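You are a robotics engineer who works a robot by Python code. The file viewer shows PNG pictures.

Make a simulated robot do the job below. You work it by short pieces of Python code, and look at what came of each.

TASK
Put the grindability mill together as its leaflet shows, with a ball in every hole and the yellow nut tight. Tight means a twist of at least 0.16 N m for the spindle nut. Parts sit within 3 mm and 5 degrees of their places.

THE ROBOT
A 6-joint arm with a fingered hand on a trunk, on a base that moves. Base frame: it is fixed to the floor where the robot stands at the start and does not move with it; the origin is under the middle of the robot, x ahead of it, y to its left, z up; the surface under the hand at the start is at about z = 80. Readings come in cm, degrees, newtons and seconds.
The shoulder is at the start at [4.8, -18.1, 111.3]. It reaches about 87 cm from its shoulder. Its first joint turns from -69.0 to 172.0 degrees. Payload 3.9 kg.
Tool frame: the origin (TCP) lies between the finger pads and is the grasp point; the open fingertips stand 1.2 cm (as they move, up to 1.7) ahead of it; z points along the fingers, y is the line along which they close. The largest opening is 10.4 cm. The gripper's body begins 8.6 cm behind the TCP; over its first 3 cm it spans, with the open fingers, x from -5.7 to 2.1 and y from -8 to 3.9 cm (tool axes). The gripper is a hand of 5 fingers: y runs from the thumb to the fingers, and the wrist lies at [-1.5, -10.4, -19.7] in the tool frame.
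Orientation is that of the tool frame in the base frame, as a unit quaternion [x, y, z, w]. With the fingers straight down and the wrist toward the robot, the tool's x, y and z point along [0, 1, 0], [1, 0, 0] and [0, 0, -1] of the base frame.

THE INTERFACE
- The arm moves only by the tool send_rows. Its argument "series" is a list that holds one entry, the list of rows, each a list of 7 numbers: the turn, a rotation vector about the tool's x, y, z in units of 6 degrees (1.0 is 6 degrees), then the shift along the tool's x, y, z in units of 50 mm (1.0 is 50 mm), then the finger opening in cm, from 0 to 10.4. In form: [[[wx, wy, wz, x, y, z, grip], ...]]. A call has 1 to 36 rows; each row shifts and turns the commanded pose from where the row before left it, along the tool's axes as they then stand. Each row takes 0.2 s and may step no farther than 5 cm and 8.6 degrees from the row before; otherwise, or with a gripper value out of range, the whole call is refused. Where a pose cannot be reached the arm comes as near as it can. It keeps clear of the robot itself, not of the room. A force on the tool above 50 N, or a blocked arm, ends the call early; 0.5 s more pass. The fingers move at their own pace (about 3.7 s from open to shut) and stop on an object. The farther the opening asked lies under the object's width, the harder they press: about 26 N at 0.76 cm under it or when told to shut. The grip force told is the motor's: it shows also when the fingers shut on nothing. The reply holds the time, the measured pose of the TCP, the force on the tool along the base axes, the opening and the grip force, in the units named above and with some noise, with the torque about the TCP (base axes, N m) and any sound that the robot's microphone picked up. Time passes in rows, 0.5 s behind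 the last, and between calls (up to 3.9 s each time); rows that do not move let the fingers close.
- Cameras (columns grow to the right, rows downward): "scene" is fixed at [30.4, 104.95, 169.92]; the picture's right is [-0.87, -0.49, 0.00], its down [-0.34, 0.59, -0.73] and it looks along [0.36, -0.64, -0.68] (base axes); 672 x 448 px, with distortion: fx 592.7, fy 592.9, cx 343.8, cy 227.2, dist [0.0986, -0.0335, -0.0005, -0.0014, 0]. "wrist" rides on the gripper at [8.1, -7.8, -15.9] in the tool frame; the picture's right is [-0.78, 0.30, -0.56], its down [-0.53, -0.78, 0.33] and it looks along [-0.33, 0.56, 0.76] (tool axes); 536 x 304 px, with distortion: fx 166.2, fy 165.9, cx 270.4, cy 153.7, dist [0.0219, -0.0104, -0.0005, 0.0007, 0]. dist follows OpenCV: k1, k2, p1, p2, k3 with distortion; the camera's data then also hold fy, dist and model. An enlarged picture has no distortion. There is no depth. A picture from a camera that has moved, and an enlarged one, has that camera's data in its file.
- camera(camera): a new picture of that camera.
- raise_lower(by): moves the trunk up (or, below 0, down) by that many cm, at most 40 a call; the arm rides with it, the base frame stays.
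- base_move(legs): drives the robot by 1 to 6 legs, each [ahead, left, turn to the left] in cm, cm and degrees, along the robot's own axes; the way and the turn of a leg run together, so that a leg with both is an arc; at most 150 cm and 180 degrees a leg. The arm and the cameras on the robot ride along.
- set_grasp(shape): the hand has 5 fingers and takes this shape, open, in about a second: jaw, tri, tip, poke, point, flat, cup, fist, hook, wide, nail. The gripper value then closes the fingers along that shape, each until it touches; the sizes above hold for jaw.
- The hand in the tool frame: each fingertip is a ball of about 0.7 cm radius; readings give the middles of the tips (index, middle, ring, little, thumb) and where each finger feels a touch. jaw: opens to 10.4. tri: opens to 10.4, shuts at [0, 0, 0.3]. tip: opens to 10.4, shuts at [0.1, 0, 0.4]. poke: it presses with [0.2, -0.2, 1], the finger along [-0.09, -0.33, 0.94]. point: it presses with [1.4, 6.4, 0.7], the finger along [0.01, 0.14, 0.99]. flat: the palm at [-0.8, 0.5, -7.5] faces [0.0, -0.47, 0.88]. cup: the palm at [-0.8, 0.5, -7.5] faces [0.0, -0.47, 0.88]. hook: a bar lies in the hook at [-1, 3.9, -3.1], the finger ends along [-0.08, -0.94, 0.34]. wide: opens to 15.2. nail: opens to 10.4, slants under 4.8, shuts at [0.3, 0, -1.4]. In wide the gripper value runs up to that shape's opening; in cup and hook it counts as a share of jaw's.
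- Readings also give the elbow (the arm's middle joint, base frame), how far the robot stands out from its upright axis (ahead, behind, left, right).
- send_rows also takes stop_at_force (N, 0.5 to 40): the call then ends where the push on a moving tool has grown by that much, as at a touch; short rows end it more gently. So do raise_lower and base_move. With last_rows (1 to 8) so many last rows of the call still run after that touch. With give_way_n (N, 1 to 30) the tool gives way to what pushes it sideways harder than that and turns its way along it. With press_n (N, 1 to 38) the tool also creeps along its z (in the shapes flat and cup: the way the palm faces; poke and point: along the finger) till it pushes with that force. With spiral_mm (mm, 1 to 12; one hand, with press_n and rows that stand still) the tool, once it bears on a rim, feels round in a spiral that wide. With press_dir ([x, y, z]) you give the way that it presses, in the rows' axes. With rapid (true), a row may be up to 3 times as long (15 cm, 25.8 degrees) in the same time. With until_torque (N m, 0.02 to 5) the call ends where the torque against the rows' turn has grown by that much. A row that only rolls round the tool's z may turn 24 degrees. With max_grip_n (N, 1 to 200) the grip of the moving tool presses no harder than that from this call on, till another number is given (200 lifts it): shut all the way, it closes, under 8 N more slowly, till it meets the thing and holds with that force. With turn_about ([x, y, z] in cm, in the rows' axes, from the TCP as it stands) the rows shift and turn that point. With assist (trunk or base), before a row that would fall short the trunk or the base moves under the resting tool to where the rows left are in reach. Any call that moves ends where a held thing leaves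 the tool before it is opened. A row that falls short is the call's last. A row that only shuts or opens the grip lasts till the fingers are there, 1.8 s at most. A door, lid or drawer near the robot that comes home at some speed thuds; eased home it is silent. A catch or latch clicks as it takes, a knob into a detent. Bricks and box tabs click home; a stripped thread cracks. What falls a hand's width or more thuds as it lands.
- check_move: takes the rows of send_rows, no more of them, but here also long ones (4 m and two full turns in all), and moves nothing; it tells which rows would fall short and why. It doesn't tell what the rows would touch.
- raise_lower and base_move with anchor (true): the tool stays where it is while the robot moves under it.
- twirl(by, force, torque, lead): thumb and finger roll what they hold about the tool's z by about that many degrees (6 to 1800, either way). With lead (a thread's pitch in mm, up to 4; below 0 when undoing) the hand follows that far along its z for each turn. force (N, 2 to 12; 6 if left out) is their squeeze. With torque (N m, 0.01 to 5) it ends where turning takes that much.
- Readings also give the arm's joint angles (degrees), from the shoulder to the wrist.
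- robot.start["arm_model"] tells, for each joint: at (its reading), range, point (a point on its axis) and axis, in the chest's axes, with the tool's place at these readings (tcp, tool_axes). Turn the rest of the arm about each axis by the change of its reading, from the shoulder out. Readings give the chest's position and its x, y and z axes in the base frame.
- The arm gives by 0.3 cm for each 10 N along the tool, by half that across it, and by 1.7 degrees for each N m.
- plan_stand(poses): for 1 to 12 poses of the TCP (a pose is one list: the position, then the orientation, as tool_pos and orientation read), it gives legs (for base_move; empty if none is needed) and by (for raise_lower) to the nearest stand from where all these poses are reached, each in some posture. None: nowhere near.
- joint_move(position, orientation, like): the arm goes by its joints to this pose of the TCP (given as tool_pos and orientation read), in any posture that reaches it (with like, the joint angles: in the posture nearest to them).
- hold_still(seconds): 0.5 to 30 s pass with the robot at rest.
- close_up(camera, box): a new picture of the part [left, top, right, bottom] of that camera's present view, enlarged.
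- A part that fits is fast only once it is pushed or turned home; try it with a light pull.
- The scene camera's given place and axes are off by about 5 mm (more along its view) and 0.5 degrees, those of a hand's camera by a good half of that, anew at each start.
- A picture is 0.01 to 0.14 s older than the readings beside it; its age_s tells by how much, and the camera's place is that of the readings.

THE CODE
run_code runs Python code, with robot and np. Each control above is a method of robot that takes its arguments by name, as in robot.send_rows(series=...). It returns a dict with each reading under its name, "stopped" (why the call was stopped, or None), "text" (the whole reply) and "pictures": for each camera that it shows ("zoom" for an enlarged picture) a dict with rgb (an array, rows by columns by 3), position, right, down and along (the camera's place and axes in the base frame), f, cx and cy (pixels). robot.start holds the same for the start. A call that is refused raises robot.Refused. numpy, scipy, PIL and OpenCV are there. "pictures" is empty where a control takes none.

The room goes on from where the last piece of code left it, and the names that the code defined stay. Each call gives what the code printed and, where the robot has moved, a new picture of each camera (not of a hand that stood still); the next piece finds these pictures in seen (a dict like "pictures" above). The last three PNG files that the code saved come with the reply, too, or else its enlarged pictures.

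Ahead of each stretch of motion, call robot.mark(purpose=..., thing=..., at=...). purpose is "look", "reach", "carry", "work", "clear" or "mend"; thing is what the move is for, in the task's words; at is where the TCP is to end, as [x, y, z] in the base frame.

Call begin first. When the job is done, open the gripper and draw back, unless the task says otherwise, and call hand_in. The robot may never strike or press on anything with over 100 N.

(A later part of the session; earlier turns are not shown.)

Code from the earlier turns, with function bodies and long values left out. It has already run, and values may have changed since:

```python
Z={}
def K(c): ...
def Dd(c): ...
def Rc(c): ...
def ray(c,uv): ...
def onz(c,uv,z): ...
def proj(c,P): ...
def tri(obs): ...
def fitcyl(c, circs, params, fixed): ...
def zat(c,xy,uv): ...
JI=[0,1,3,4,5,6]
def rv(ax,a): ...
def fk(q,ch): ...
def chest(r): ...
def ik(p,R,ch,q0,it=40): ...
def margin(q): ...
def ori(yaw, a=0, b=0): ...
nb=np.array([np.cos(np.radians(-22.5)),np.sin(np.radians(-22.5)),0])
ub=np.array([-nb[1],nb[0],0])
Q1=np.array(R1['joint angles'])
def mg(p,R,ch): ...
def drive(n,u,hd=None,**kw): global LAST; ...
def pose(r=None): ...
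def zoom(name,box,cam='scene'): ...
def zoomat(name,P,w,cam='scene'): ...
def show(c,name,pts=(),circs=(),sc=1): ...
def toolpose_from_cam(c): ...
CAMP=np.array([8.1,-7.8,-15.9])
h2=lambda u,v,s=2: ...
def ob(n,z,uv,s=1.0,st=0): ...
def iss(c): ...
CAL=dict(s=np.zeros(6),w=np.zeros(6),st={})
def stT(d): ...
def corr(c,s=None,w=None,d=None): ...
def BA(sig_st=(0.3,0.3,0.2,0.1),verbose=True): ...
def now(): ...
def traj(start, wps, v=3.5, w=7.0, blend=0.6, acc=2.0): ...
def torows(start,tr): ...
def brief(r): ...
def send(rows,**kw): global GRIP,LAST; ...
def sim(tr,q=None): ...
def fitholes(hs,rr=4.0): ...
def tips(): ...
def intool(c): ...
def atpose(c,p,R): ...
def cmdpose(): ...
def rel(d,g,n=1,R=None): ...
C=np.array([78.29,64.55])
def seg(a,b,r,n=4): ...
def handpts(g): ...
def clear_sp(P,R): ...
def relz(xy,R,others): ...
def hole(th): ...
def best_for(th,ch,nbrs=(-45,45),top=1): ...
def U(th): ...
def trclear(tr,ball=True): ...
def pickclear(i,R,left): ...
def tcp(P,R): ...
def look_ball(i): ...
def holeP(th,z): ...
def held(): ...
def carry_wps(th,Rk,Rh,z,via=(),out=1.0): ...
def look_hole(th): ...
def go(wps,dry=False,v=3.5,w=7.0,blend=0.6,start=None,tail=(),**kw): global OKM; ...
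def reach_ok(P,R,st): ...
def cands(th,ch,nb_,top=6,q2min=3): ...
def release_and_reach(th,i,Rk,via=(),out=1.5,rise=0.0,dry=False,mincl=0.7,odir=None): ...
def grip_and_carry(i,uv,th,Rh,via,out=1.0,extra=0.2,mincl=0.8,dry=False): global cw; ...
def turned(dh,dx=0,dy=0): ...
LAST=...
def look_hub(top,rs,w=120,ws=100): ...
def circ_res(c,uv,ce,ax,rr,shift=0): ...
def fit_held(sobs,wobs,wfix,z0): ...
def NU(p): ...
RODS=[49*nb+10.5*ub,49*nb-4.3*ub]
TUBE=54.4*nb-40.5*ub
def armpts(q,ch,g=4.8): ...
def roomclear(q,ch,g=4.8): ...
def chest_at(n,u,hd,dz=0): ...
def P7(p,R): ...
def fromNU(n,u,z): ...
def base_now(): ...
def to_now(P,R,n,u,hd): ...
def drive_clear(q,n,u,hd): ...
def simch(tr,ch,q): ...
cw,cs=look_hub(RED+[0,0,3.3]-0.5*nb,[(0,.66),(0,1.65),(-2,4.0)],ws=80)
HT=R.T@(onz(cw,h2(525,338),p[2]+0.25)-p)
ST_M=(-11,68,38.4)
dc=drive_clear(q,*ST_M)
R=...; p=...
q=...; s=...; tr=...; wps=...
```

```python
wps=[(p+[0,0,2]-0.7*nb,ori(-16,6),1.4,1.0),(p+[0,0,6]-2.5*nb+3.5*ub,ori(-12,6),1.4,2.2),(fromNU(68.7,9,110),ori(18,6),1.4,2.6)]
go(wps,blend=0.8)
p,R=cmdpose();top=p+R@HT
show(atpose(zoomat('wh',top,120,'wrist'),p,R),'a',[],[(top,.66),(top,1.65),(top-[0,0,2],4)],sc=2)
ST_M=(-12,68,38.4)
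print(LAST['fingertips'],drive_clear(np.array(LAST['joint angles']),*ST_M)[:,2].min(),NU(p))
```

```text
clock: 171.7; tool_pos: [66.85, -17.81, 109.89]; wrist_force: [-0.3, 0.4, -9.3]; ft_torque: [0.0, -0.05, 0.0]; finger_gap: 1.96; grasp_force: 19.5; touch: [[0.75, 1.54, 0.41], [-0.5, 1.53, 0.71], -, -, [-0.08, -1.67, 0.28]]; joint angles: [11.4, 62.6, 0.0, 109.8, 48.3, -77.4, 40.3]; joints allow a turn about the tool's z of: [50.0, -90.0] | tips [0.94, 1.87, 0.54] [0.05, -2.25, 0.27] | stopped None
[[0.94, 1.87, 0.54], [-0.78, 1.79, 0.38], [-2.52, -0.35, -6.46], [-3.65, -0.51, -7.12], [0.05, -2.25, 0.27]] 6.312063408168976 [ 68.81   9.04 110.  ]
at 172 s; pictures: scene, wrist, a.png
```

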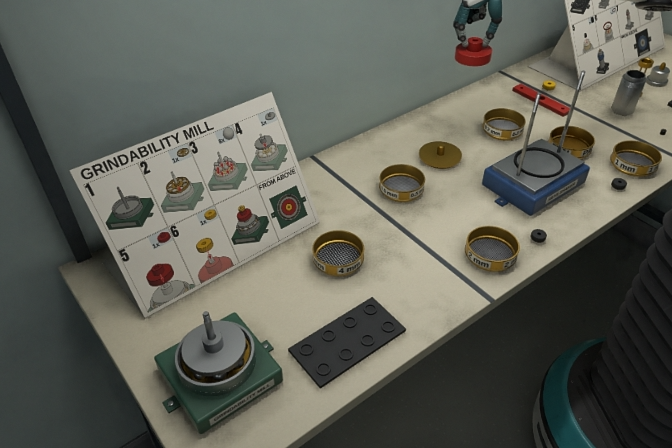

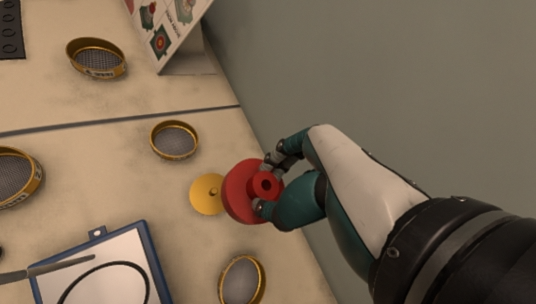

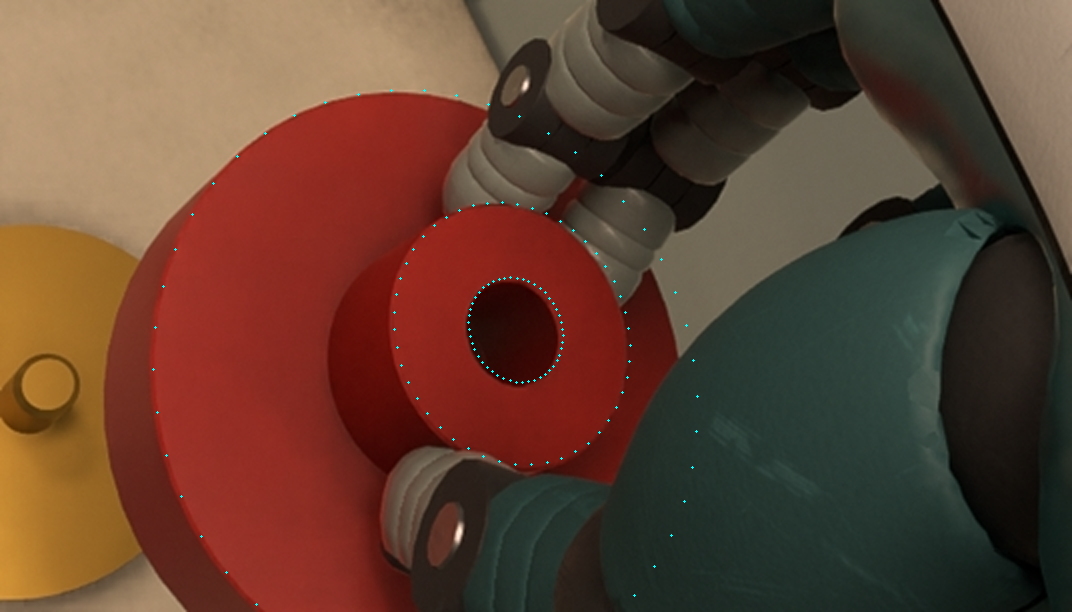

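```python
r=drive(*ST_M);brief(r);o,h=base_now();print(NU(o),h)
OFF=np.array([-0.15,0.12,0.0])
if r['grasp_force']>12 and not r['stopped']:
    Rp=ori(18,6);tgt=np.r_[C,102.1]+OFF-Rp@HT
    go([(tgt+[0,0,2.5],Rp,1.4,2.0),(tgt,Rp,1.4,1.1)],blend=0.7)
    cw,cs=look_hub(np.r_[C,102.1],[(0,.66),(0,1.65),(-2,4.0),(86.68-102.1,6.5)],w=200,ws=130)
    p,R=cmdpose();cw2=atpose(zoomat('wscrew',(CAL['P']['screw']+np.r_[C,86]*2)/3,150,'wrist'),p,R);show(cw2,'c',[CAL['P']['screw']+OFF],[(np.r_[C,86.68]+OFF,6.5)],sc=2)
```

```text
clock: 176.7; tool_pos: [81.85, 58.93, 109.83]; wrist_force: [-0.5, -0.2, -9.0]; ft_torque: [-0.02, -0.02, -0.01]; finger_gap: 1.97; grasp_force: 20.0; touch: [[0.73, 1.56, 0.41], [-0.6, 1.36, 0.58], -, -, [0.02, -1.7, 0.25]]; joint angles: [11.4, 62.5, 0.0, 109.8, 48.3, -77.5, 40.3] | tips [0.94, 1.87, 0.54] [0.06, -2.13, 0.34] | stopped None
[-11.41  67.72   0.  ] 38.5
clock: 178.9; tool_pos: [78.07, 64.65, 101.78]; wrist_force: [-0.6, 0.1, -9.4]; ft_torque: [-0.02, 0.0, -0.04]; finger_gap: 1.97; grasp_force: 19.6; touch: [[0.68, 1.6, 0.42], [-0.61, 1.37, 0.63], -, -, [-0.03, -1.75, 0.29]]; joint angles: [10.4, 39.9, 0.0, 111.0, 27.9, -81.8, 34.5]; joints allow a turn about the tool's z of: [70.0, -110.0] | tips [0.94, 1.87, 0.54] [0.06, -2.13, 0.34] | stopped None
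cmd [ 78.2   64.54 101.82] cam [ 78.14  64.52 101.79] read [ 78.07  64.65 101.78] [[0.94, 1.87, 0.54], [-0.82, 1.83, 0.4], [-2.52, -0.35, -6.46], [-3.65, -0.51, -7.12], [0.06, -2.13, 0.34]]
at 179 s; pictures: scene, wrist, a.png, b.png, c.png
```

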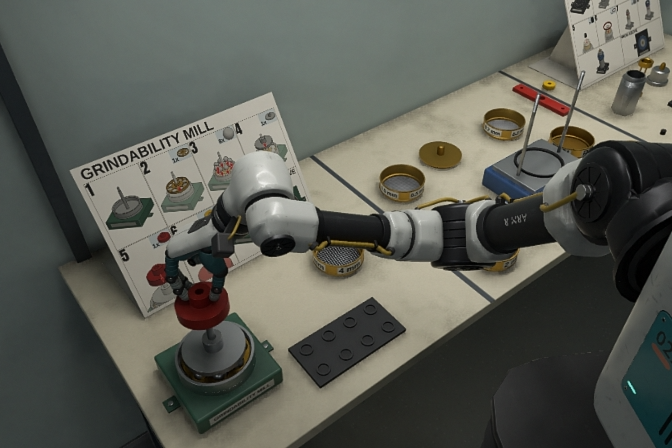

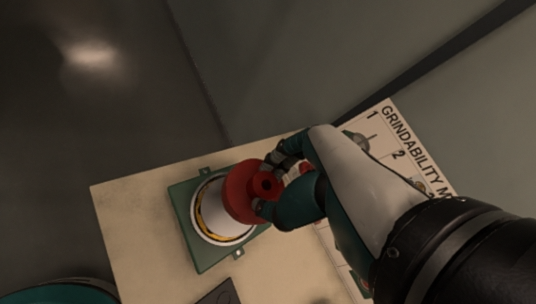

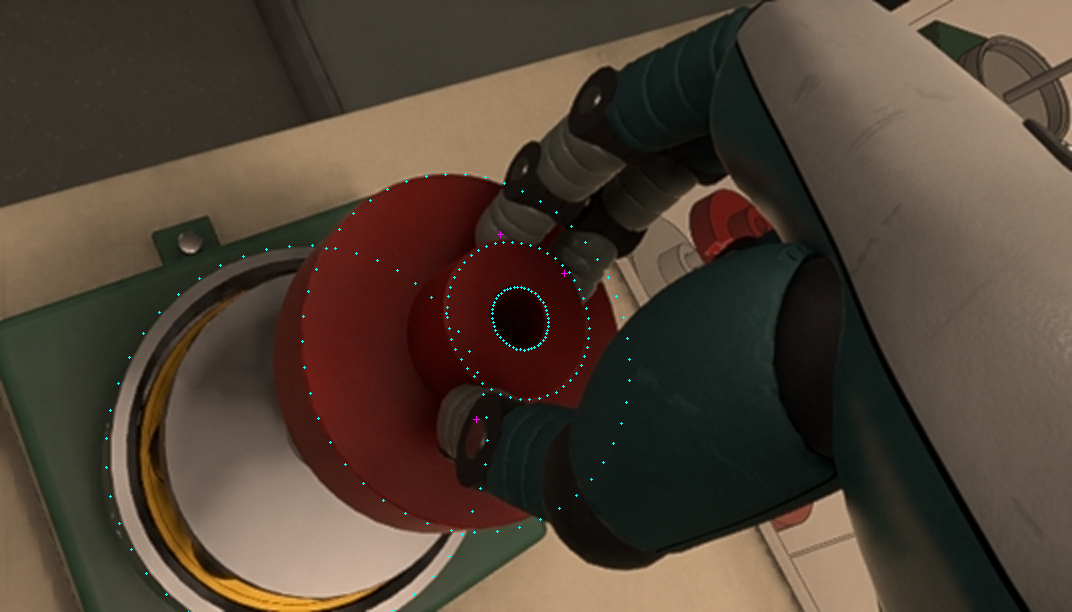

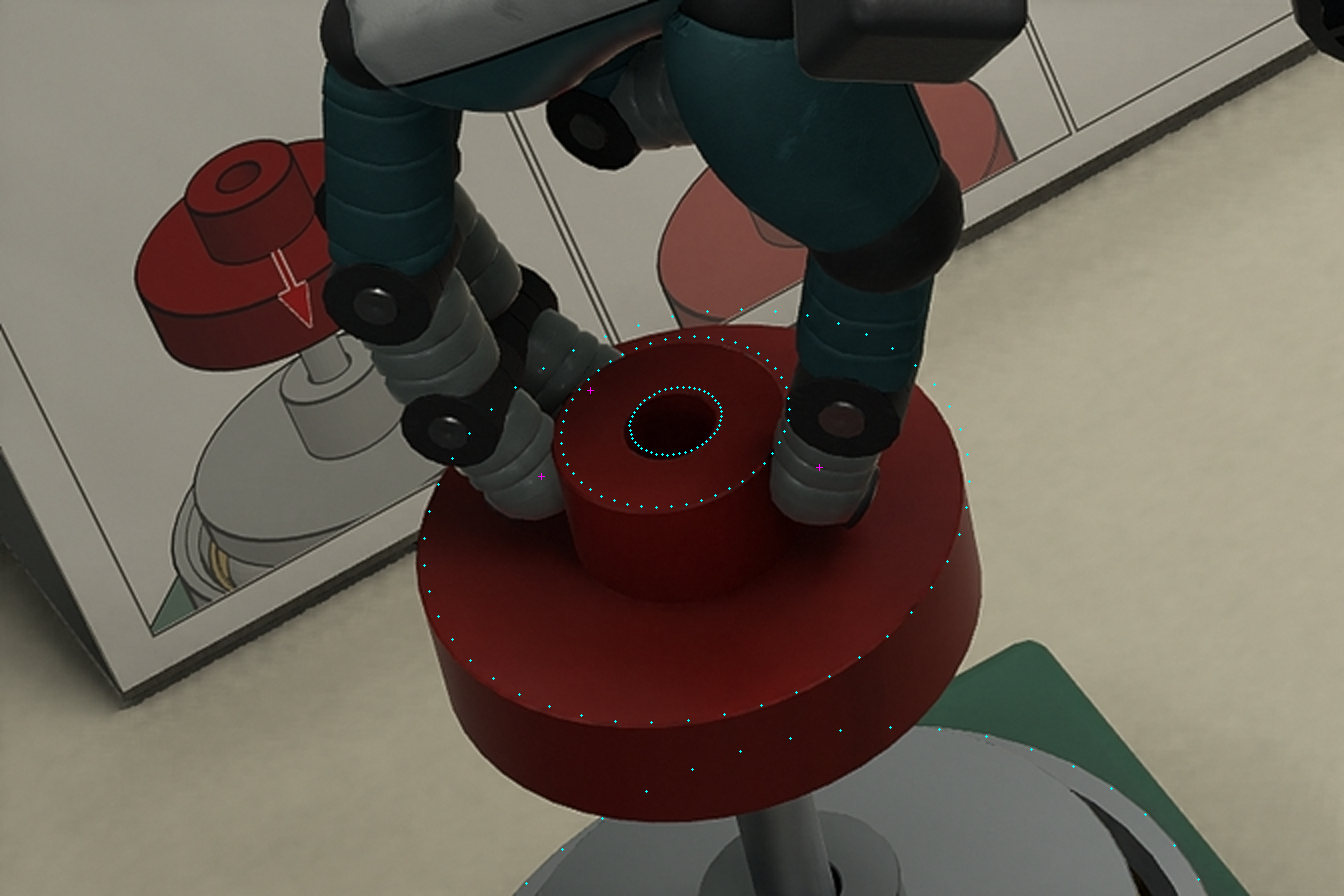

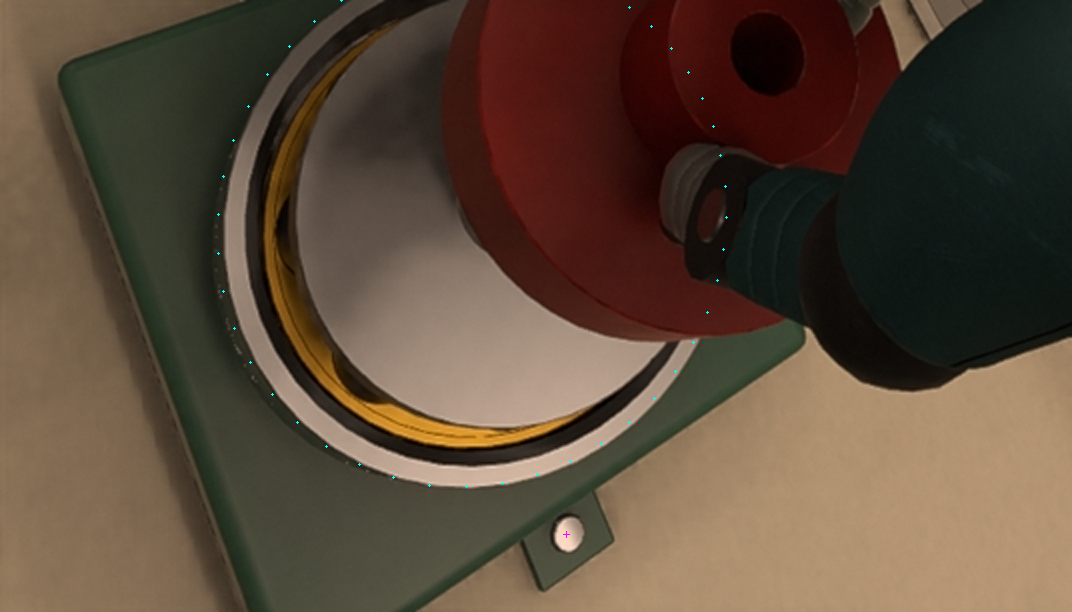

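```python
x=fit_held([(cs,0,0,[(671,427)]),(cs,-2.0,4.0,[(417,565),(440,481),(760,325),(920,385),(963,480),(925,590),(800,692),(650,727),(520,702),(445,642)])],
 [(cw,0,0,[(518.5,319)]),(cw,-2.0,4.0,[(302,330),(322,245),(385,187),(450,174),(330,445),(400,510),(470,526)])],
 [(cw2,CAL['P']['screw'],0,[(568,534)]),(cw2,np.r_[C,86.68],6.5,[(224,230),(252,105),(245,340),(330,443),(470,487),(600,444)])],102.05)
bot=x[:2]-4.1*x[3:5];print('bottom - C',bot-C,'top - C',x[:2]-C)
```

```text
top [ 78.33  64.64 102.04] tilt deg [ 1.18 -1.49] shift [-0.04  0.07  0.1 ] cost 10.2
bottom - C [-0.05  0.2 ] top - C [0.04 0.09]
at 179 s; pictures: none, as the robot has not moved
```

```python
R=pose()[1]
rows=rel([0.0,-0.13,-0.5],1.4,2)+rel([0,0,-3.2],1.4,8)+rel([0,0,-2.9],1.4,6)+rel([0,0,-1.0],1.4,4)
rows[0][:3]=[float(v) for v in R.T@np.array([-0.7,-0.6,0])/6]
r=send(rows,stop_at_force=8.5)
p=cmdpose()[0]
cw,cs=look_hub(np.r_[C,94.78],[(0,.66),(0,1.65),(-2,4.0)],w=160,ws=130)
```

```text
clock: 183.5; tool_pos: [78.23, 64.44, 94.73]; wrist_force: [-1.4, 2.8, -5.8]; ft_torque: [-0.01, 0.0, 0.01]; finger_gap: 1.99; grasp_force: 21.0; touch: [[0.71, 1.57, 0.38], [-0.48, 1.34, 0.63], -, -, [0.0, -1.64, 0.39]]; joint angles: [6.6, 33.7, 0.0, 103.7, 21.6, -72.4, 29.9]; joints allow a turn about the tool's z of: [100.0, -130.0]; stopped in row 20: the force on the tool changed by as much as was asked; the commanded pose now lies on the row's line, as far along as the tool got | tips [0.94, 1.87, 0.54] [0.06, -2.13, 0.34] | stopped stopped in row 20: the force on the tool changed by as much as was asked; the commanded pose now lies on the row's line, as far along as the tool got
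cmd [78.27 64.34 94.71] cam [78.17 64.41 94.74] read [78.23 64.44 94.73] [[0.94, 1.87, 0.54], [-0.9, 1.75, 0.46], [-2.52, -0.35, -6.46], [-3.65, -0.51, -7.12], [0.06, -2.13, 0.34]]
at 184 s; pictures: scene, wrist, a.png, b.png
```

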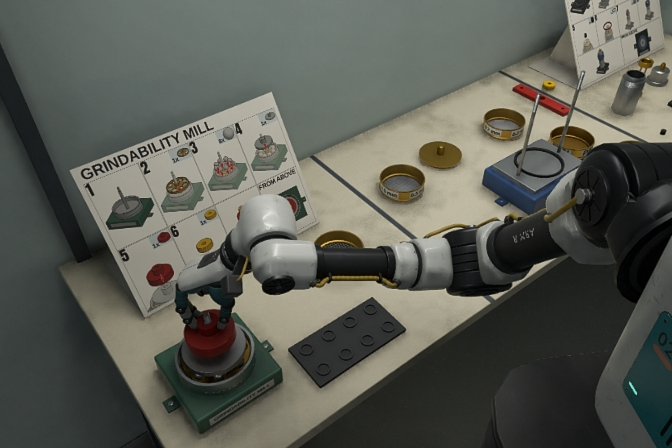

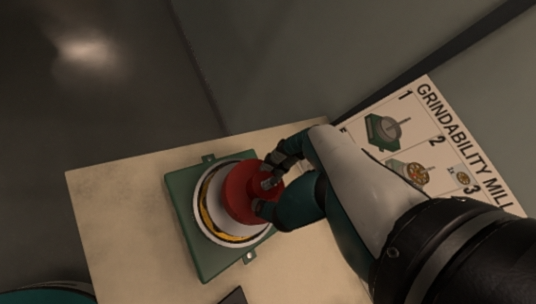

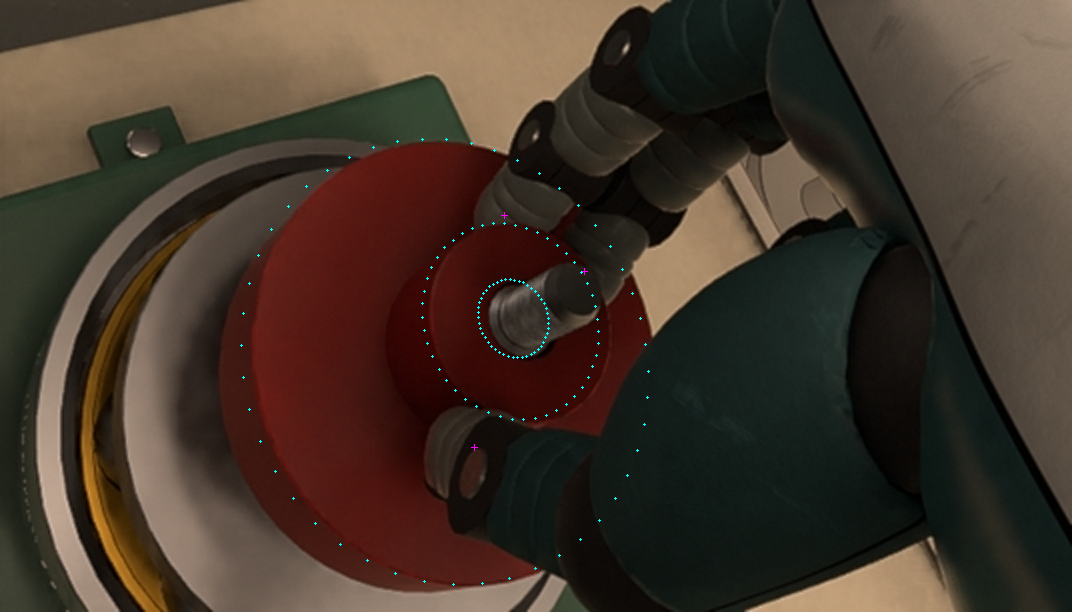

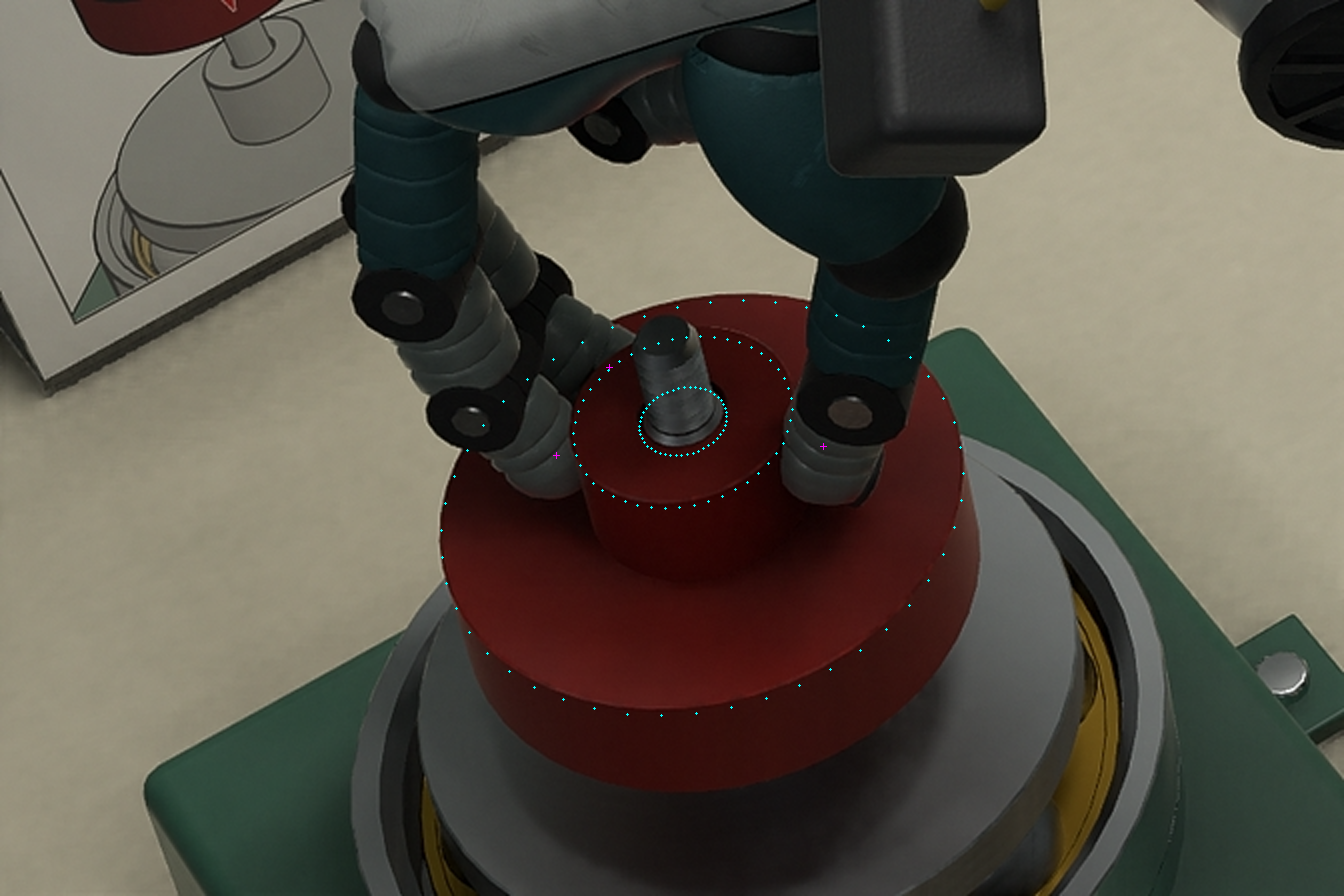

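```python
zoom('nut2',[519,66,579,106]);c=corr(Z['nut2']);w=corr(Z['wnut'])
NUT=tri([(c,(341,196)),(w,(258,156.5))])[0];print(NUT)
cc=[(NUT,0.48),(NUT,1.55),(NUT-[0,0,.15],1.68),(NUT-[0,0,1.1],1.68),(np.r_[NUT[:2],79.9],1.2)]
show(c,'a',[],cc,sc=2);show(w,'b',[],cc,sc=2)
for hd in (25,38.5):
  for n,u in [(0,-20),(0,-28),(0,-36),(-4,-30),(3,-30)]:
    for y in (5,15,25):
        ch=chest_at(n,u,hd);R=ori(y,0);q,e=ik(np.r_[NUT[:2],81.3],R,ch,Q1,80)
        rc=np.min([roomclear(ik(np.r_[NUT[:2],z],R,ch,q)[0],ch,4.6) for z in (81.3,83,85,88,92)],0)
        print(hd,n,u,y,q[JI].round(),round(e,1),rc,NU(fk(q,ch)[2][2]).round())
```

```text
[ 55.74 -60.67  81.4 ]
25 0 -20 5 [ 11.  47.  52.  56. -38. -12.] 0.0 [27.87  5.56 11.01  0.28] [ 36. -43. 112.]
25 0 -20 15 [ 16.  48.  45.  69. -42. -34.] 0.0 [29.33  6.16 10.53  0.18] [ 38. -41. 113.]
25 0 -20 25 [ 30.  48.  26.  76. -49. -61.] 0.0 [28.6   5.92 10.15  0.11] [ 41. -38. 116.]
25 0 -28 5 [ 17.  39.  54.  41. -42.  -4.] 0.0 [27.87  5.14 11.01  0.27] [ 36. -46. 110.]
25 0 -28 15 [ 20.  41.  49.  53. -43. -23.] 0.0 [29.33  5.78 10.53  0.18] [ 38. -46. 111.]
25 0 -28 25 [ 27.  42.  40.  63. -48. -44.] 0.0 [31.03  5.92 10.15  0.1 ] [ 39. -44. 112.]
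25 0 -36 5 [ 26.  31.  49.  28. -43.  -0.] 0.0 [27.87  5.04 11.01  0.27] [ 37. -48. 109.]
25 0 -36 15 [ 29.  33.  46.  40. -44. -18.] 0.0 [29.33  5.72 10.53  0.18] [ 38. -48. 110.]
25 0 -36 25 [ 34.  34.  38.  50. -47. -38.] 0.0 [31.04  5.93 10.15  0.1 ] [ 39. -47. 112.]
25 -4 -30 5 [ 44.  36.  18.  43. -35. -27.] 0.3 [22.19  5.92 11.    0.39] [ 38. -39. 116.]
25 -4 -30 15 [ 41.  37.  24.  52. -42. -39.] 2.0 [28.11  6.14 10.52  1.08] [ 38. -40. 115.]
25 -4 -30 25 [ 45.  38.  17.  61. -47. -57.] 4.2 [28.76  5.07 10.15  2.34] [ 39. -40. 117.]
25 3 -30 5 [ 10.  38.  65.  34. -43.   7.] 0.0 [27.87  4.9  11.01  0.28] [ 37. -50. 108.]
25 3 -30 15 [ 11.  40.  63.  47. -44. -11.] 0.0 [29.33  5.58 10.53  0.19] [ 38. -50. 109.]
25 3 -30 25 [ 14.  42.  59.  58. -47. -29.] 0.0 [31.04  5.93 10.15  0.09] [ 39. -50. 110.]
38.5 0 -20 5 [-25.  63.  62.  75. -18.   6.] 0.0 [27.85  6.14 10.21  0.29] [ 40. -45. 118.]
38.5 0 -20 15 [-20.  65.  55. 102. -25. -30.] 0.0 [29.32  7.01  7.51 -0.7 ] [ 41. -44. 119.]
38.5 0 -20 25 [ -9.  63.  42. 112. -37. -56.] 0.0 [31.04  5.92  8.58 -0.14] [ 42. -42. 118.]
38.5 0 -28 5 [-14.  56.  65.  51. -27.  20.] 0.0 [24.1   6.04 11.    0.28] [ 39. -50. 115.]
38.5 0 -28 15 [-12.  58.  62.  71. -28.  -6.] 0.0 [24.96  6.89 10.53  0.18] [ 40. -50. 115.]
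38.5 0 -28 25 [ -7.  59.  55.  88. -33. -33.] 0.0 [31.04  5.93  9.59  0.09] [ 41. -49. 116.]
38.5 0 -36 5 [  0.  48.  63.  38. -36.  21.] 0.0 [27.87  5.69 11.01  0.27] [ 39. -53. 111.]
38.5 0 -36 15 [  1.  50.  61.  52. -36.   1.] 0.0 [29.34  6.42 10.53  0.18] [ 40. -53. 112.]
38.5 0 -36 25 [  4.  51.  56.  67. -38. -21.] 0.0 [31.04  5.93 10.15  0.1 ] [ 41. -52. 113.]
38.5 -4 -30 5 [  7.  51.  47.  57. -33.  -2.] 0.0 [27.86  5.74 11.01  0.27] [ 37. -45. 113.]
38.5 -4 -30 15 [ 13.  52.  39.  72. -37. -28.] 0.0 [29.32  6.52 10.53  0.19] [ 39. -44. 114.]
38.5 -4 -30 25 [ 29.  52.  19.  81. -44. -59.] 0.5 [29.38  5.64  9.33  0.55] [ 41. -40. 117.]
38.5 3 -30 5 [-20.  56.  73.  39. -27.  36.] 0.0 [24.84  6.16 11.    0.27] [ 41. -54. 115.]
38.5 3 -30 15 [-20.  58.  72.  57. -25.  13.] 0.0 [29.34  7.01  9.51  0.18] [ 42. -54. 116.]
38.5 3 -30 25 [-17.  60.  69.  78. -27. -14.] 0.0 [31.04  5.93  9.73  0.09] [ 43. -54. 117.]
at 184 s; pictures: a.png, b.png
```

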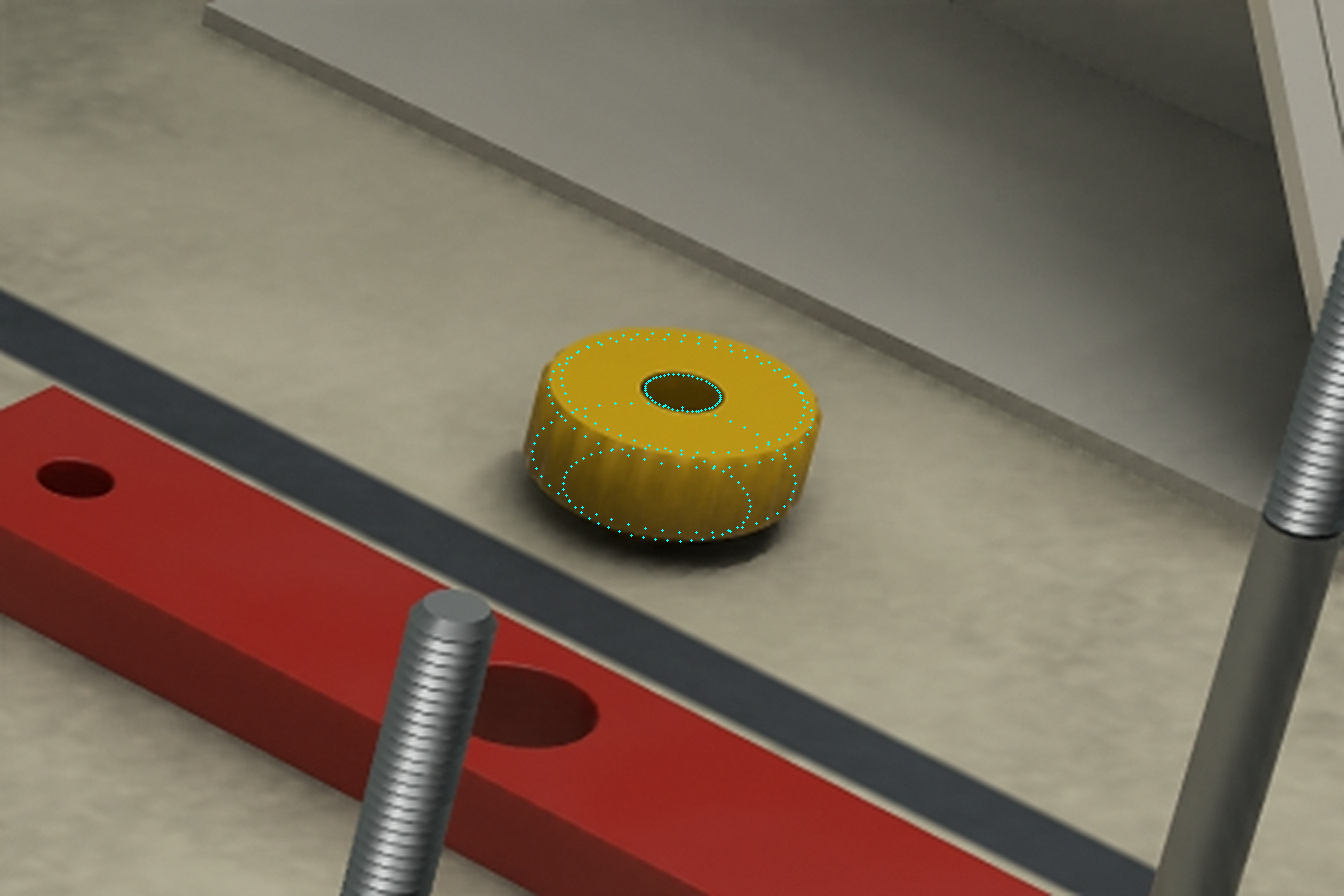

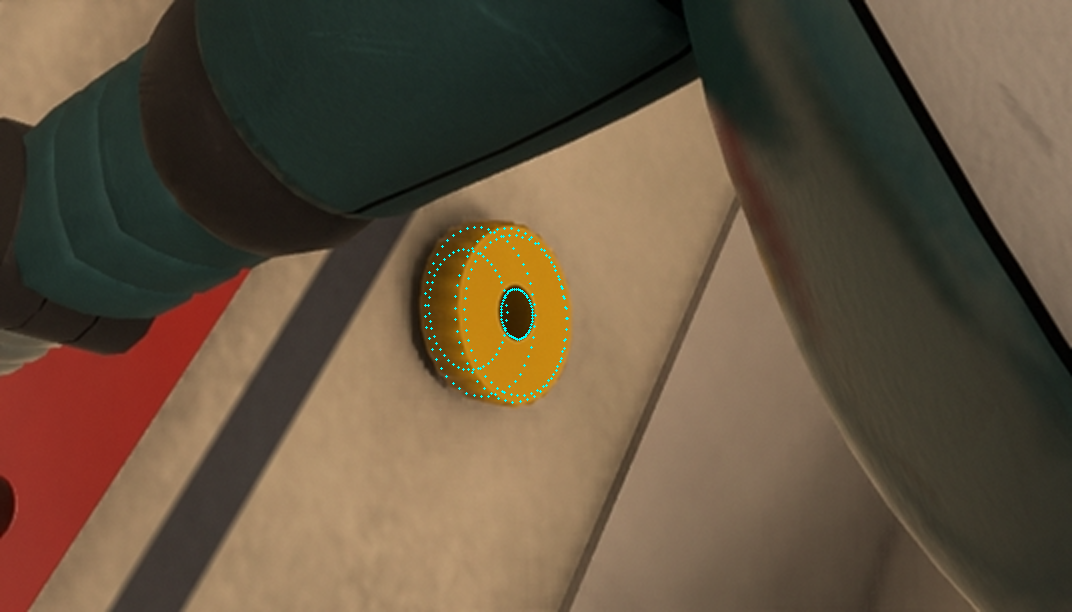

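```python
def lfclear(P,R,g=4.6,ue=-40.6):
    H=handpts(g);H=np.r_[H,seg((-1.5,-6,-14),(-1.5,-10.4,-19.7),4.0),[np.r_[CAMP,2.5]]];N=NU(H[:,:3]@R.T+P)
    a=np.array([68,79.9]);d=np.array([19.1,23.8]);t=np.clip((N[:,[0,2]]-a)@d/(d@d),0,1)
    v=np.hypot(np.linalg.norm(N[:,[0,2]]-a-t[:,None]*d,axis=1),np.maximum(N[:,1]-ue,0))-H[:,3];k=v.argmin();return round(float(v[k]),2),H[k]
for y in range(-70,61,10):
    print(y,[lfclear(np.r_[NUT[:2],z],ori(y,0))[0] for z in (81.3,82.3,83.3)],lfclear(np.r_[NUT[:2],81.3],ori(y,0))[1])
print(NU(onz(w,np.array([h2(737,198),h2(567,608)]),80.1)),NU(NUT))
c=corr(Z['right2']);o=c['position']
for uv in [(219,209),(200,110),(178,0)]:
    d=ray(c,uv);print(NU(o+d*((-40.6-o@ub)/(d@ub))))
```

```text
-70 [0.37, 0.36, 0.62] [-4.3   2.3  -4.4   0.95]
-60 [0.04, 0.17, 0.15] [-4.47  2.2  -5.67  0.95]
-50 [-0.13, -0.05, 0.09] [-4.63  2.1  -6.93  0.95]
-40 [-0.14, -0.11, 0.02] [-4.8   2.   -8.2   0.95]
-30 [-0.05, -0.03, 0.06] [-4.8   2.   -8.2   0.95]
-20 [0.18, 0.17, 0.26] [-4.8  1.2 -8.2  1. ]
-10 [0.24, 0.47, 0.48] [-4.8   0.17 -8.77  1.  ]
0 [0.3, 0.52, 0.72] [-4.8  -0.86 -9.34  1.  ]
10 [0.35, 0.52, 0.88] [-4.8  -1.89 -9.91  1.  ]
20 [0.14, 0.48, 0.89] [-4.8  -1.89 -9.91  1.  ]
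30 [-0.11, 0.4, 0.78] [ -4.8   -2.91 -10.49   1.  ]
40 [-0.32, 0.21, 0.6] [ -4.8   -3.94 -11.06   1.  ]
50 [-0.48, -0.14, 0.35] [ -4.8   -4.97 -11.63   1.  ]
60 [-0.82, -0.53, -0.04] [ -4.8  -6.  -12.2   1. ]
[[ 82.92 -40.22  80.1 ]
 [ 71.95 -40.28  80.1 ]] [ 74.71 -34.72  81.4 ]
[ 68.11 -40.6   80.11]
[ 71.49 -40.6   86.05]
[ 75.21 -40.6   92.46]
at 184 s; pictures: none, as the robot has not moved
```

```python
def lf_(N,r,ue=-40.3):
    a=np.array([68,79.9]);d=np.array([14,24.3]);t=np.clip((N[:,[0,2]]-a)@d/(d@d),0,1)
    return np.hypot(np.maximum(np.linalg.norm(N[:,[0,2]]-a-t[:,None]*d,axis=1)-0.2,0),np.maximum(N[:,1]-ue,0))-r
def lfclear(P,R,g=4.6):
    H=handpts(g);H=np.r_[H,seg((-1.5,-6,-14),(-1.5,-10.4,-19.7),4.0),[np.r_[CAMP,2.5]]];v=lf_(NU(H[:,:3]@R.T+P),H[:,3]);k=v.argmin();return round(float(v[k]),2),H[k]
_rc=roomclear
def roomclear(q,ch,g=4.8):
    S=armpts(q,ch,g);Q=S[:,:3];r=S[:,3];N=NU(Q)
    rod=min((np.hypot(np.hypot(*(Q-o)[:,:2].T),np.maximum(Q[:,2]-106.5,0))-r-.4).min() for o in RODS)
    tube=(np.hypot(np.maximum(np.hypot(*(Q-TUBE)[:,:2].T)-3.3,0),np.maximum(Q[:,2]-93,0))-r).min()
    return np.array([rod,tube,(90.7-N[:,0]-r).min(),lf_(N,r).min()])
for y in list(range(-120,-59,10))+[-20,0,20]:
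    print(y,[lfclear(np.r_[NUT[:2],z],ori(y,0))[0] for z in (81.3,82.3,83.3,85)],lfclear(np.r_[NUT[:2],81.3],ori(y,0))[1])
for hd in (0,15,38.5):
  for n,u in [(2,-20),(2,-30),(5,-20),(5,-30),(5,-12)]:
    for y in (-85,):
        ch=chest_at(n,u,hd);q=Q1
        for yy in (-20,-50,y):q,e=ik(np.r_[NUT[:2],81.3],ori(yy,0),ch,q,80)
        print(hd,n,u,y,q[JI].round(),round(e,1),roomclear(q,ch,4.6),NU(fk(q,ch)[2][2]).round())
```

```text
-120 [2.28, 2.11, 1.93, 1.38] [-1.    2.63 -6.07  0.9 ]
-110 [2.16, 2.07, 1.9, 1.64] [-2.77  2.4  -5.13  0.9 ]
-100 [1.45, 1.52, 1.66, 1.66] [-4.3   2.3  -4.4   0.95]
-90 [0.86, 0.86, 0.94, 1.33] [-4.3   2.3  -4.4   0.95]
-80 [0.37, 0.38, 0.38, 0.6] [-4.47  2.2  -5.67  0.95]
-70 [-0.05, -0.01, -0.01, 0.03] [-4.63  2.1  -6.93  0.95]
-60 [-0.4, -0.33, -0.31, -0.23] [-4.8   2.   -8.2   0.95]
-20 [-0.26, -0.15, -0.21, -0.14] [-4.8  -0.86 -9.34  1.  ]
0 [-0.58, -0.58, -0.31, -0.14] [-4.8  -1.89 -9.91  1.  ]
20 [-1.0, -0.85, -0.93, -0.24] [ -4.8   -3.94 -11.06   1.  ]
0 2 -20 -85 [ 44.   7.  27. -33. -63.  92.] 3.5 [19.05  7.63 14.79  1.47] [ 34. -30. 112.]
0 2 -30 -85 [ 57.  -0.   2. -42. -58. 106.] 5.8 [21.59  6.65 15.23  0.27] [ 37. -35. 118.]
0 5 -20 -85 [ 63.   7.   2. -45. -48. 109.] 1.2 [19.67 19.06  4.96  3.45] [ 43. -28. 121.]
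0 5 -30 -85 [ 47.  -1.  21. -41. -65. 102.] 2.9 [21.66  8.1  13.71  0.24] [ 37. -35. 113.]
0 5 -12 -85 [ 50.  13.   9. -34. -54.  94.] 0.6 [16.   11.01 10.67  0.61] [ 40. -25. 115.]
15 2 -20 -85 [ 50.  21.   6. -29. -57. 100.] 0.2 [17.63 11.34 10.21  0.56] [ 41. -27. 116.]
15 2 -30 -85 [ 55.  13.   2. -33. -61. 106.] 2.8 [20.16  9.81 11.99  0.93] [ 40. -32. 117.]
15 5 -20 -85 [ 33.  21.  38. -21. -72.  95.] 0.0 [19.37  9.55  9.92  0.61] [ 39. -31. 109.]
15 5 -30 -85 [ 48.  12.  15. -32. -68. 105.] 0.0 [20.61 10.66  9.91  0.61] [ 41. -33. 114.]
15 5 -12 -85 [ 27.  28.  42. -13. -70.  91.] 0.0 [17.9  10.14  9.92  0.61] [ 39. -28. 108.]
38.5 2 -20 -85 [  1.  47.  56.  14. -77. 109.] 0.0 [21.95  8.91  9.91  0.61] [ 41. -37. 111.]
38.5 2 -30 -85 [ 19.  37.  46.  -1. -81. 107.] 0.0 [22.24  8.07  9.92  0.61] [ 41. -38. 109.]
38.5 5 -20 -85 [ -9.  49.  68.  18. -81. 116.] 0.0 [23.14  8.56  9.91  0.61] [ 43. -40. 111.]
38.5 5 -30 -85 [ 10.  37.  59.   2. -87. 111.] 0.0 [23.24  6.97  9.91  0.61] [ 42. -41. 108.]
38.5 5 -12 -85 [-24.  58.  69.  29. -70. 120.] 0.0 [22.49 10.61  9.92  0.61] [ 43. -37. 116.]
at 184 s; pictures: none, as the robot has not moved
```

```python
Rn=ori(-108,0);TIP=np.array([0.02,-0.08,0.33]);Pn=np.r_[NUT[:2],81.0]-Rn@TIP
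ch=chest(LAST);q0=np.array(LAST['joint angles']);p,R=cmdpose();o,h=base_now();print(NU(o),NU(p))
for ST in [(3,-22,38.5),(3,-28,38.5),(4,-25,38.5)]:
  for dn,du,z,y in [(5,-3,110,15),(5,-5,110,0),(4,-8,110,-20)]:
    Pt=p+dn*nb+du*ub;Pt[2]=z;q,e=ik(Pt,ori(y,3),ch,q0,60);dc=drive_clear(q,*ST);chN=chest_at(*ST);P0,R0,_,_=fk(q,chN)
    s=simch(traj((P0,R0),[(Pn+[0,0,7]+4*ub,ori(-100,0),4.8),(Pn+[0,0,2.5]+0.3*ub,Rn,4.8),(Pn,Rn,4.8)]),chN,q)
    print(ST,dn,du,z,y,q[JI].round(),round(e,1),'drive',dc[:,2].min().round(1),'reach',s[:,8:].min(0),s[:,6].max().round(1),s[:,7].min().round(),s[:,1].max().round(),s[-1,:6].round())
```

```text
[-11.41  67.72   0.  ] [47.69 89.4  94.71]
(3, -22, 38.5) 5 -3 110 15 [ 18.  53. 108.  38. -86.  36.] 0.0 drive 4.4 reach [13.95 11.25  6.04  1.95] 0.0 14.0 59.0 [ 19.  42.  38.   9. -86. 120.]
(3, -22, 38.5) 5 -5 110 0 [ 16.  51. 111.  30. -93.  50.] 0.0 drive 4.3 reach [13.56 11.25  6.04  1.95] 0.0 13.0 56.0 [ 19.  42.  38.   9. -86. 120.]
(3, -22, 38.5) 4 -8 110 -20 [  15.   48.  114.   19. -105.   65.] 0.0 drive 4.0 reach [12.71 11.25  6.04  1.95] 0.0 10.0 54.0 [ 19.  42.  38.   9. -86. 120.]
(3, -28, 38.5) 5 -3 110 15 [ 18.  53. 108.  38. -86.  36.] 0.0 drive 4.8 reach [15.53 11.57  6.05  1.95] 0.0 12.0 53.0 [ 31.  36.  28.  -1. -85. 121.]
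(3, -28, 38.5) 5 -5 110 0 [ 16.  51. 111.  30. -93.  50.] 0.0 drive 4.7 reach [15.49 11.57  6.05  1.95] 0.0 11.0 52.0 [ 31.  36.  28.  -1. -85. 121.]
(3, -28, 38.5) 4 -8 110 -20 [  15.   48.  114.   19. -105.   65.] 0.0 drive 4.6 reach [15.27 11.57  6.05  1.95] 0.0 8.0 48.0 [ 31.  36.  28.  -1. -85. 121.]
(4, -25, 38.5) 5 -3 110 15 [ 18.  53. 108.  38. -86.  36.] 0.0 drive 4.1 reach [15.22 10.31  6.04  1.95] 0.0 12.0 55.0 [ 19.  40.  42.   7. -89. 122.]
(4, -25, 38.5) 5 -5 110 0 [ 16.  51. 111.  30. -93.  50.] 0.0 drive 4.0 reach [15.17 10.31  6.04  1.95] 0.0 11.0 53.0 [ 19.  40.  42.   7. -89. 122.]
(4, -25, 38.5) 4 -8 110 -20 [  15.   48.  114.   19. -105.   65.] 0.0 drive 3.7 reach [14.6  10.31  6.04  1.95] 0.0 8.0 49.0 [ 19.  40.  42.   7. -89. 122.]
at 184 s; pictures: scene, wrist
```

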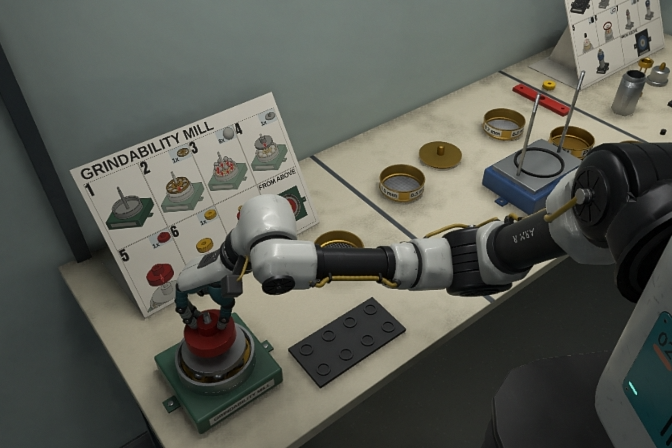

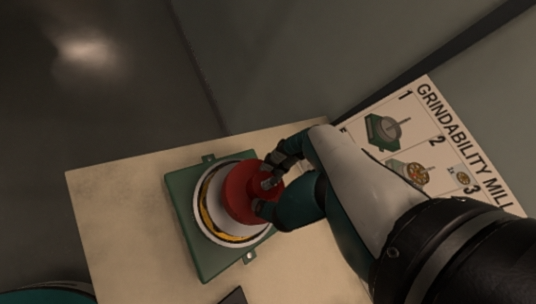

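```python
ST_N=(4.5,-22.5,38.5);Pt=p+5*nb-5.5*ub;Pt[2]=112
wps=[(p+[0,0,3],R,5.0,1.5),(p+[0,0,6]+0.5*nb-0.5*ub,ori(16,5),5.5,2.8),(Pt,ori(8,3),7.5)]
tr=go(wps,dry=True);s=sim(tr);q=np.insert(s[-1,:6],2,0);dc=drive_clear(q,*ST_N);print(q,dc[:,2:].min(0))
if OKM and dc[:,2].min()>4.5:
    robot.mark(purpose='clear',thing='red weight',at=Pt.round(1).tolist())
    send(rel([0,0,-0.2],1.4)+rel([0,0,0],5.0))
    go(wps)
    show(corr(zoomat('sm',np.r_[C,92],120)),'c',[],[(np.r_[C,94.78],1.65),(np.r_[C,88.32],5.16)],sc=2)
    dc=drive_clear(np.array(LAST['joint angles']),*ST_N);print(dc[:,2:].min(0))
    if dc[:,2].min()>4:
        robot.mark(purpose='reach',thing='yellow nut',at=Pn.round(1).tolist())
        LAST=robot.set_grasp(shape='tip');GRIP=10.4
        r=drive(*ST_N);brief(r);o,h=base_now();print(NU(o),h,NU(pose()[0]))
```

```text
9 every row is in reach
[ 12.55  62.05   0.   112.7   41.84 -85.78  48.68] [ 6.63 19.23 16.77 29.03]
clock: 185.2; tool_pos: [78.22, 64.41, 94.61]; wrist_force: [0.2, -0.2, 0.9]; ft_torque: [-0.02, 0.0, -0.01]; finger_gap: 4.96; grasp_force: 0.1; joint angles: [6.5, 33.6, 0.0, 103.4, 21.5, -72.1, 29.8]; joints allow a turn about the tool's z of: [100.0, -130.0] | tips [0.89, 3.24, 0.44] [0.03, -3.28, 0.27] | stopped None
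clock: 187.9; tool_pos: [80.74, 57.22, 112.07]; wrist_force: [-0.3, 0.0, -0.8]; ft_torque: [0.01, -0.01, -0.01]; finger_gap: 7.48; grasp_force: 0.2; joint angles: [10.7, 64.6, 0.0, 114.4, 43.0, -84.6, 50.9]; joints allow a turn about the tool's z of: [30.0, -10.0] | tips [0.95, 4.38, 0.42] [-0.01, -4.42, 0.3] | stopped None
[ 7.59 20.3  17.28 29.35]
clock: 196.1; tool_pos: [62.12, -34.81, 111.84]; wrist_force: [0.6, 0.2, 0.4]; ft_torque: [-0.03, 0.0, -0.01]; finger_gap: 9.89; grasp_force: 0.1; joint angles: [10.9, 64.1, 0.0, 114.4, 42.7, -84.9, 50.7] | tips [0.07, 5.82, 0.28] [0.0, -5.91, 0.14] | stopped None
[  6.08 -24.17   0.  ] 38.1 [ 70.71  -8.39 111.84]
at 196 s; pictures: scene, wrist, c.png
```

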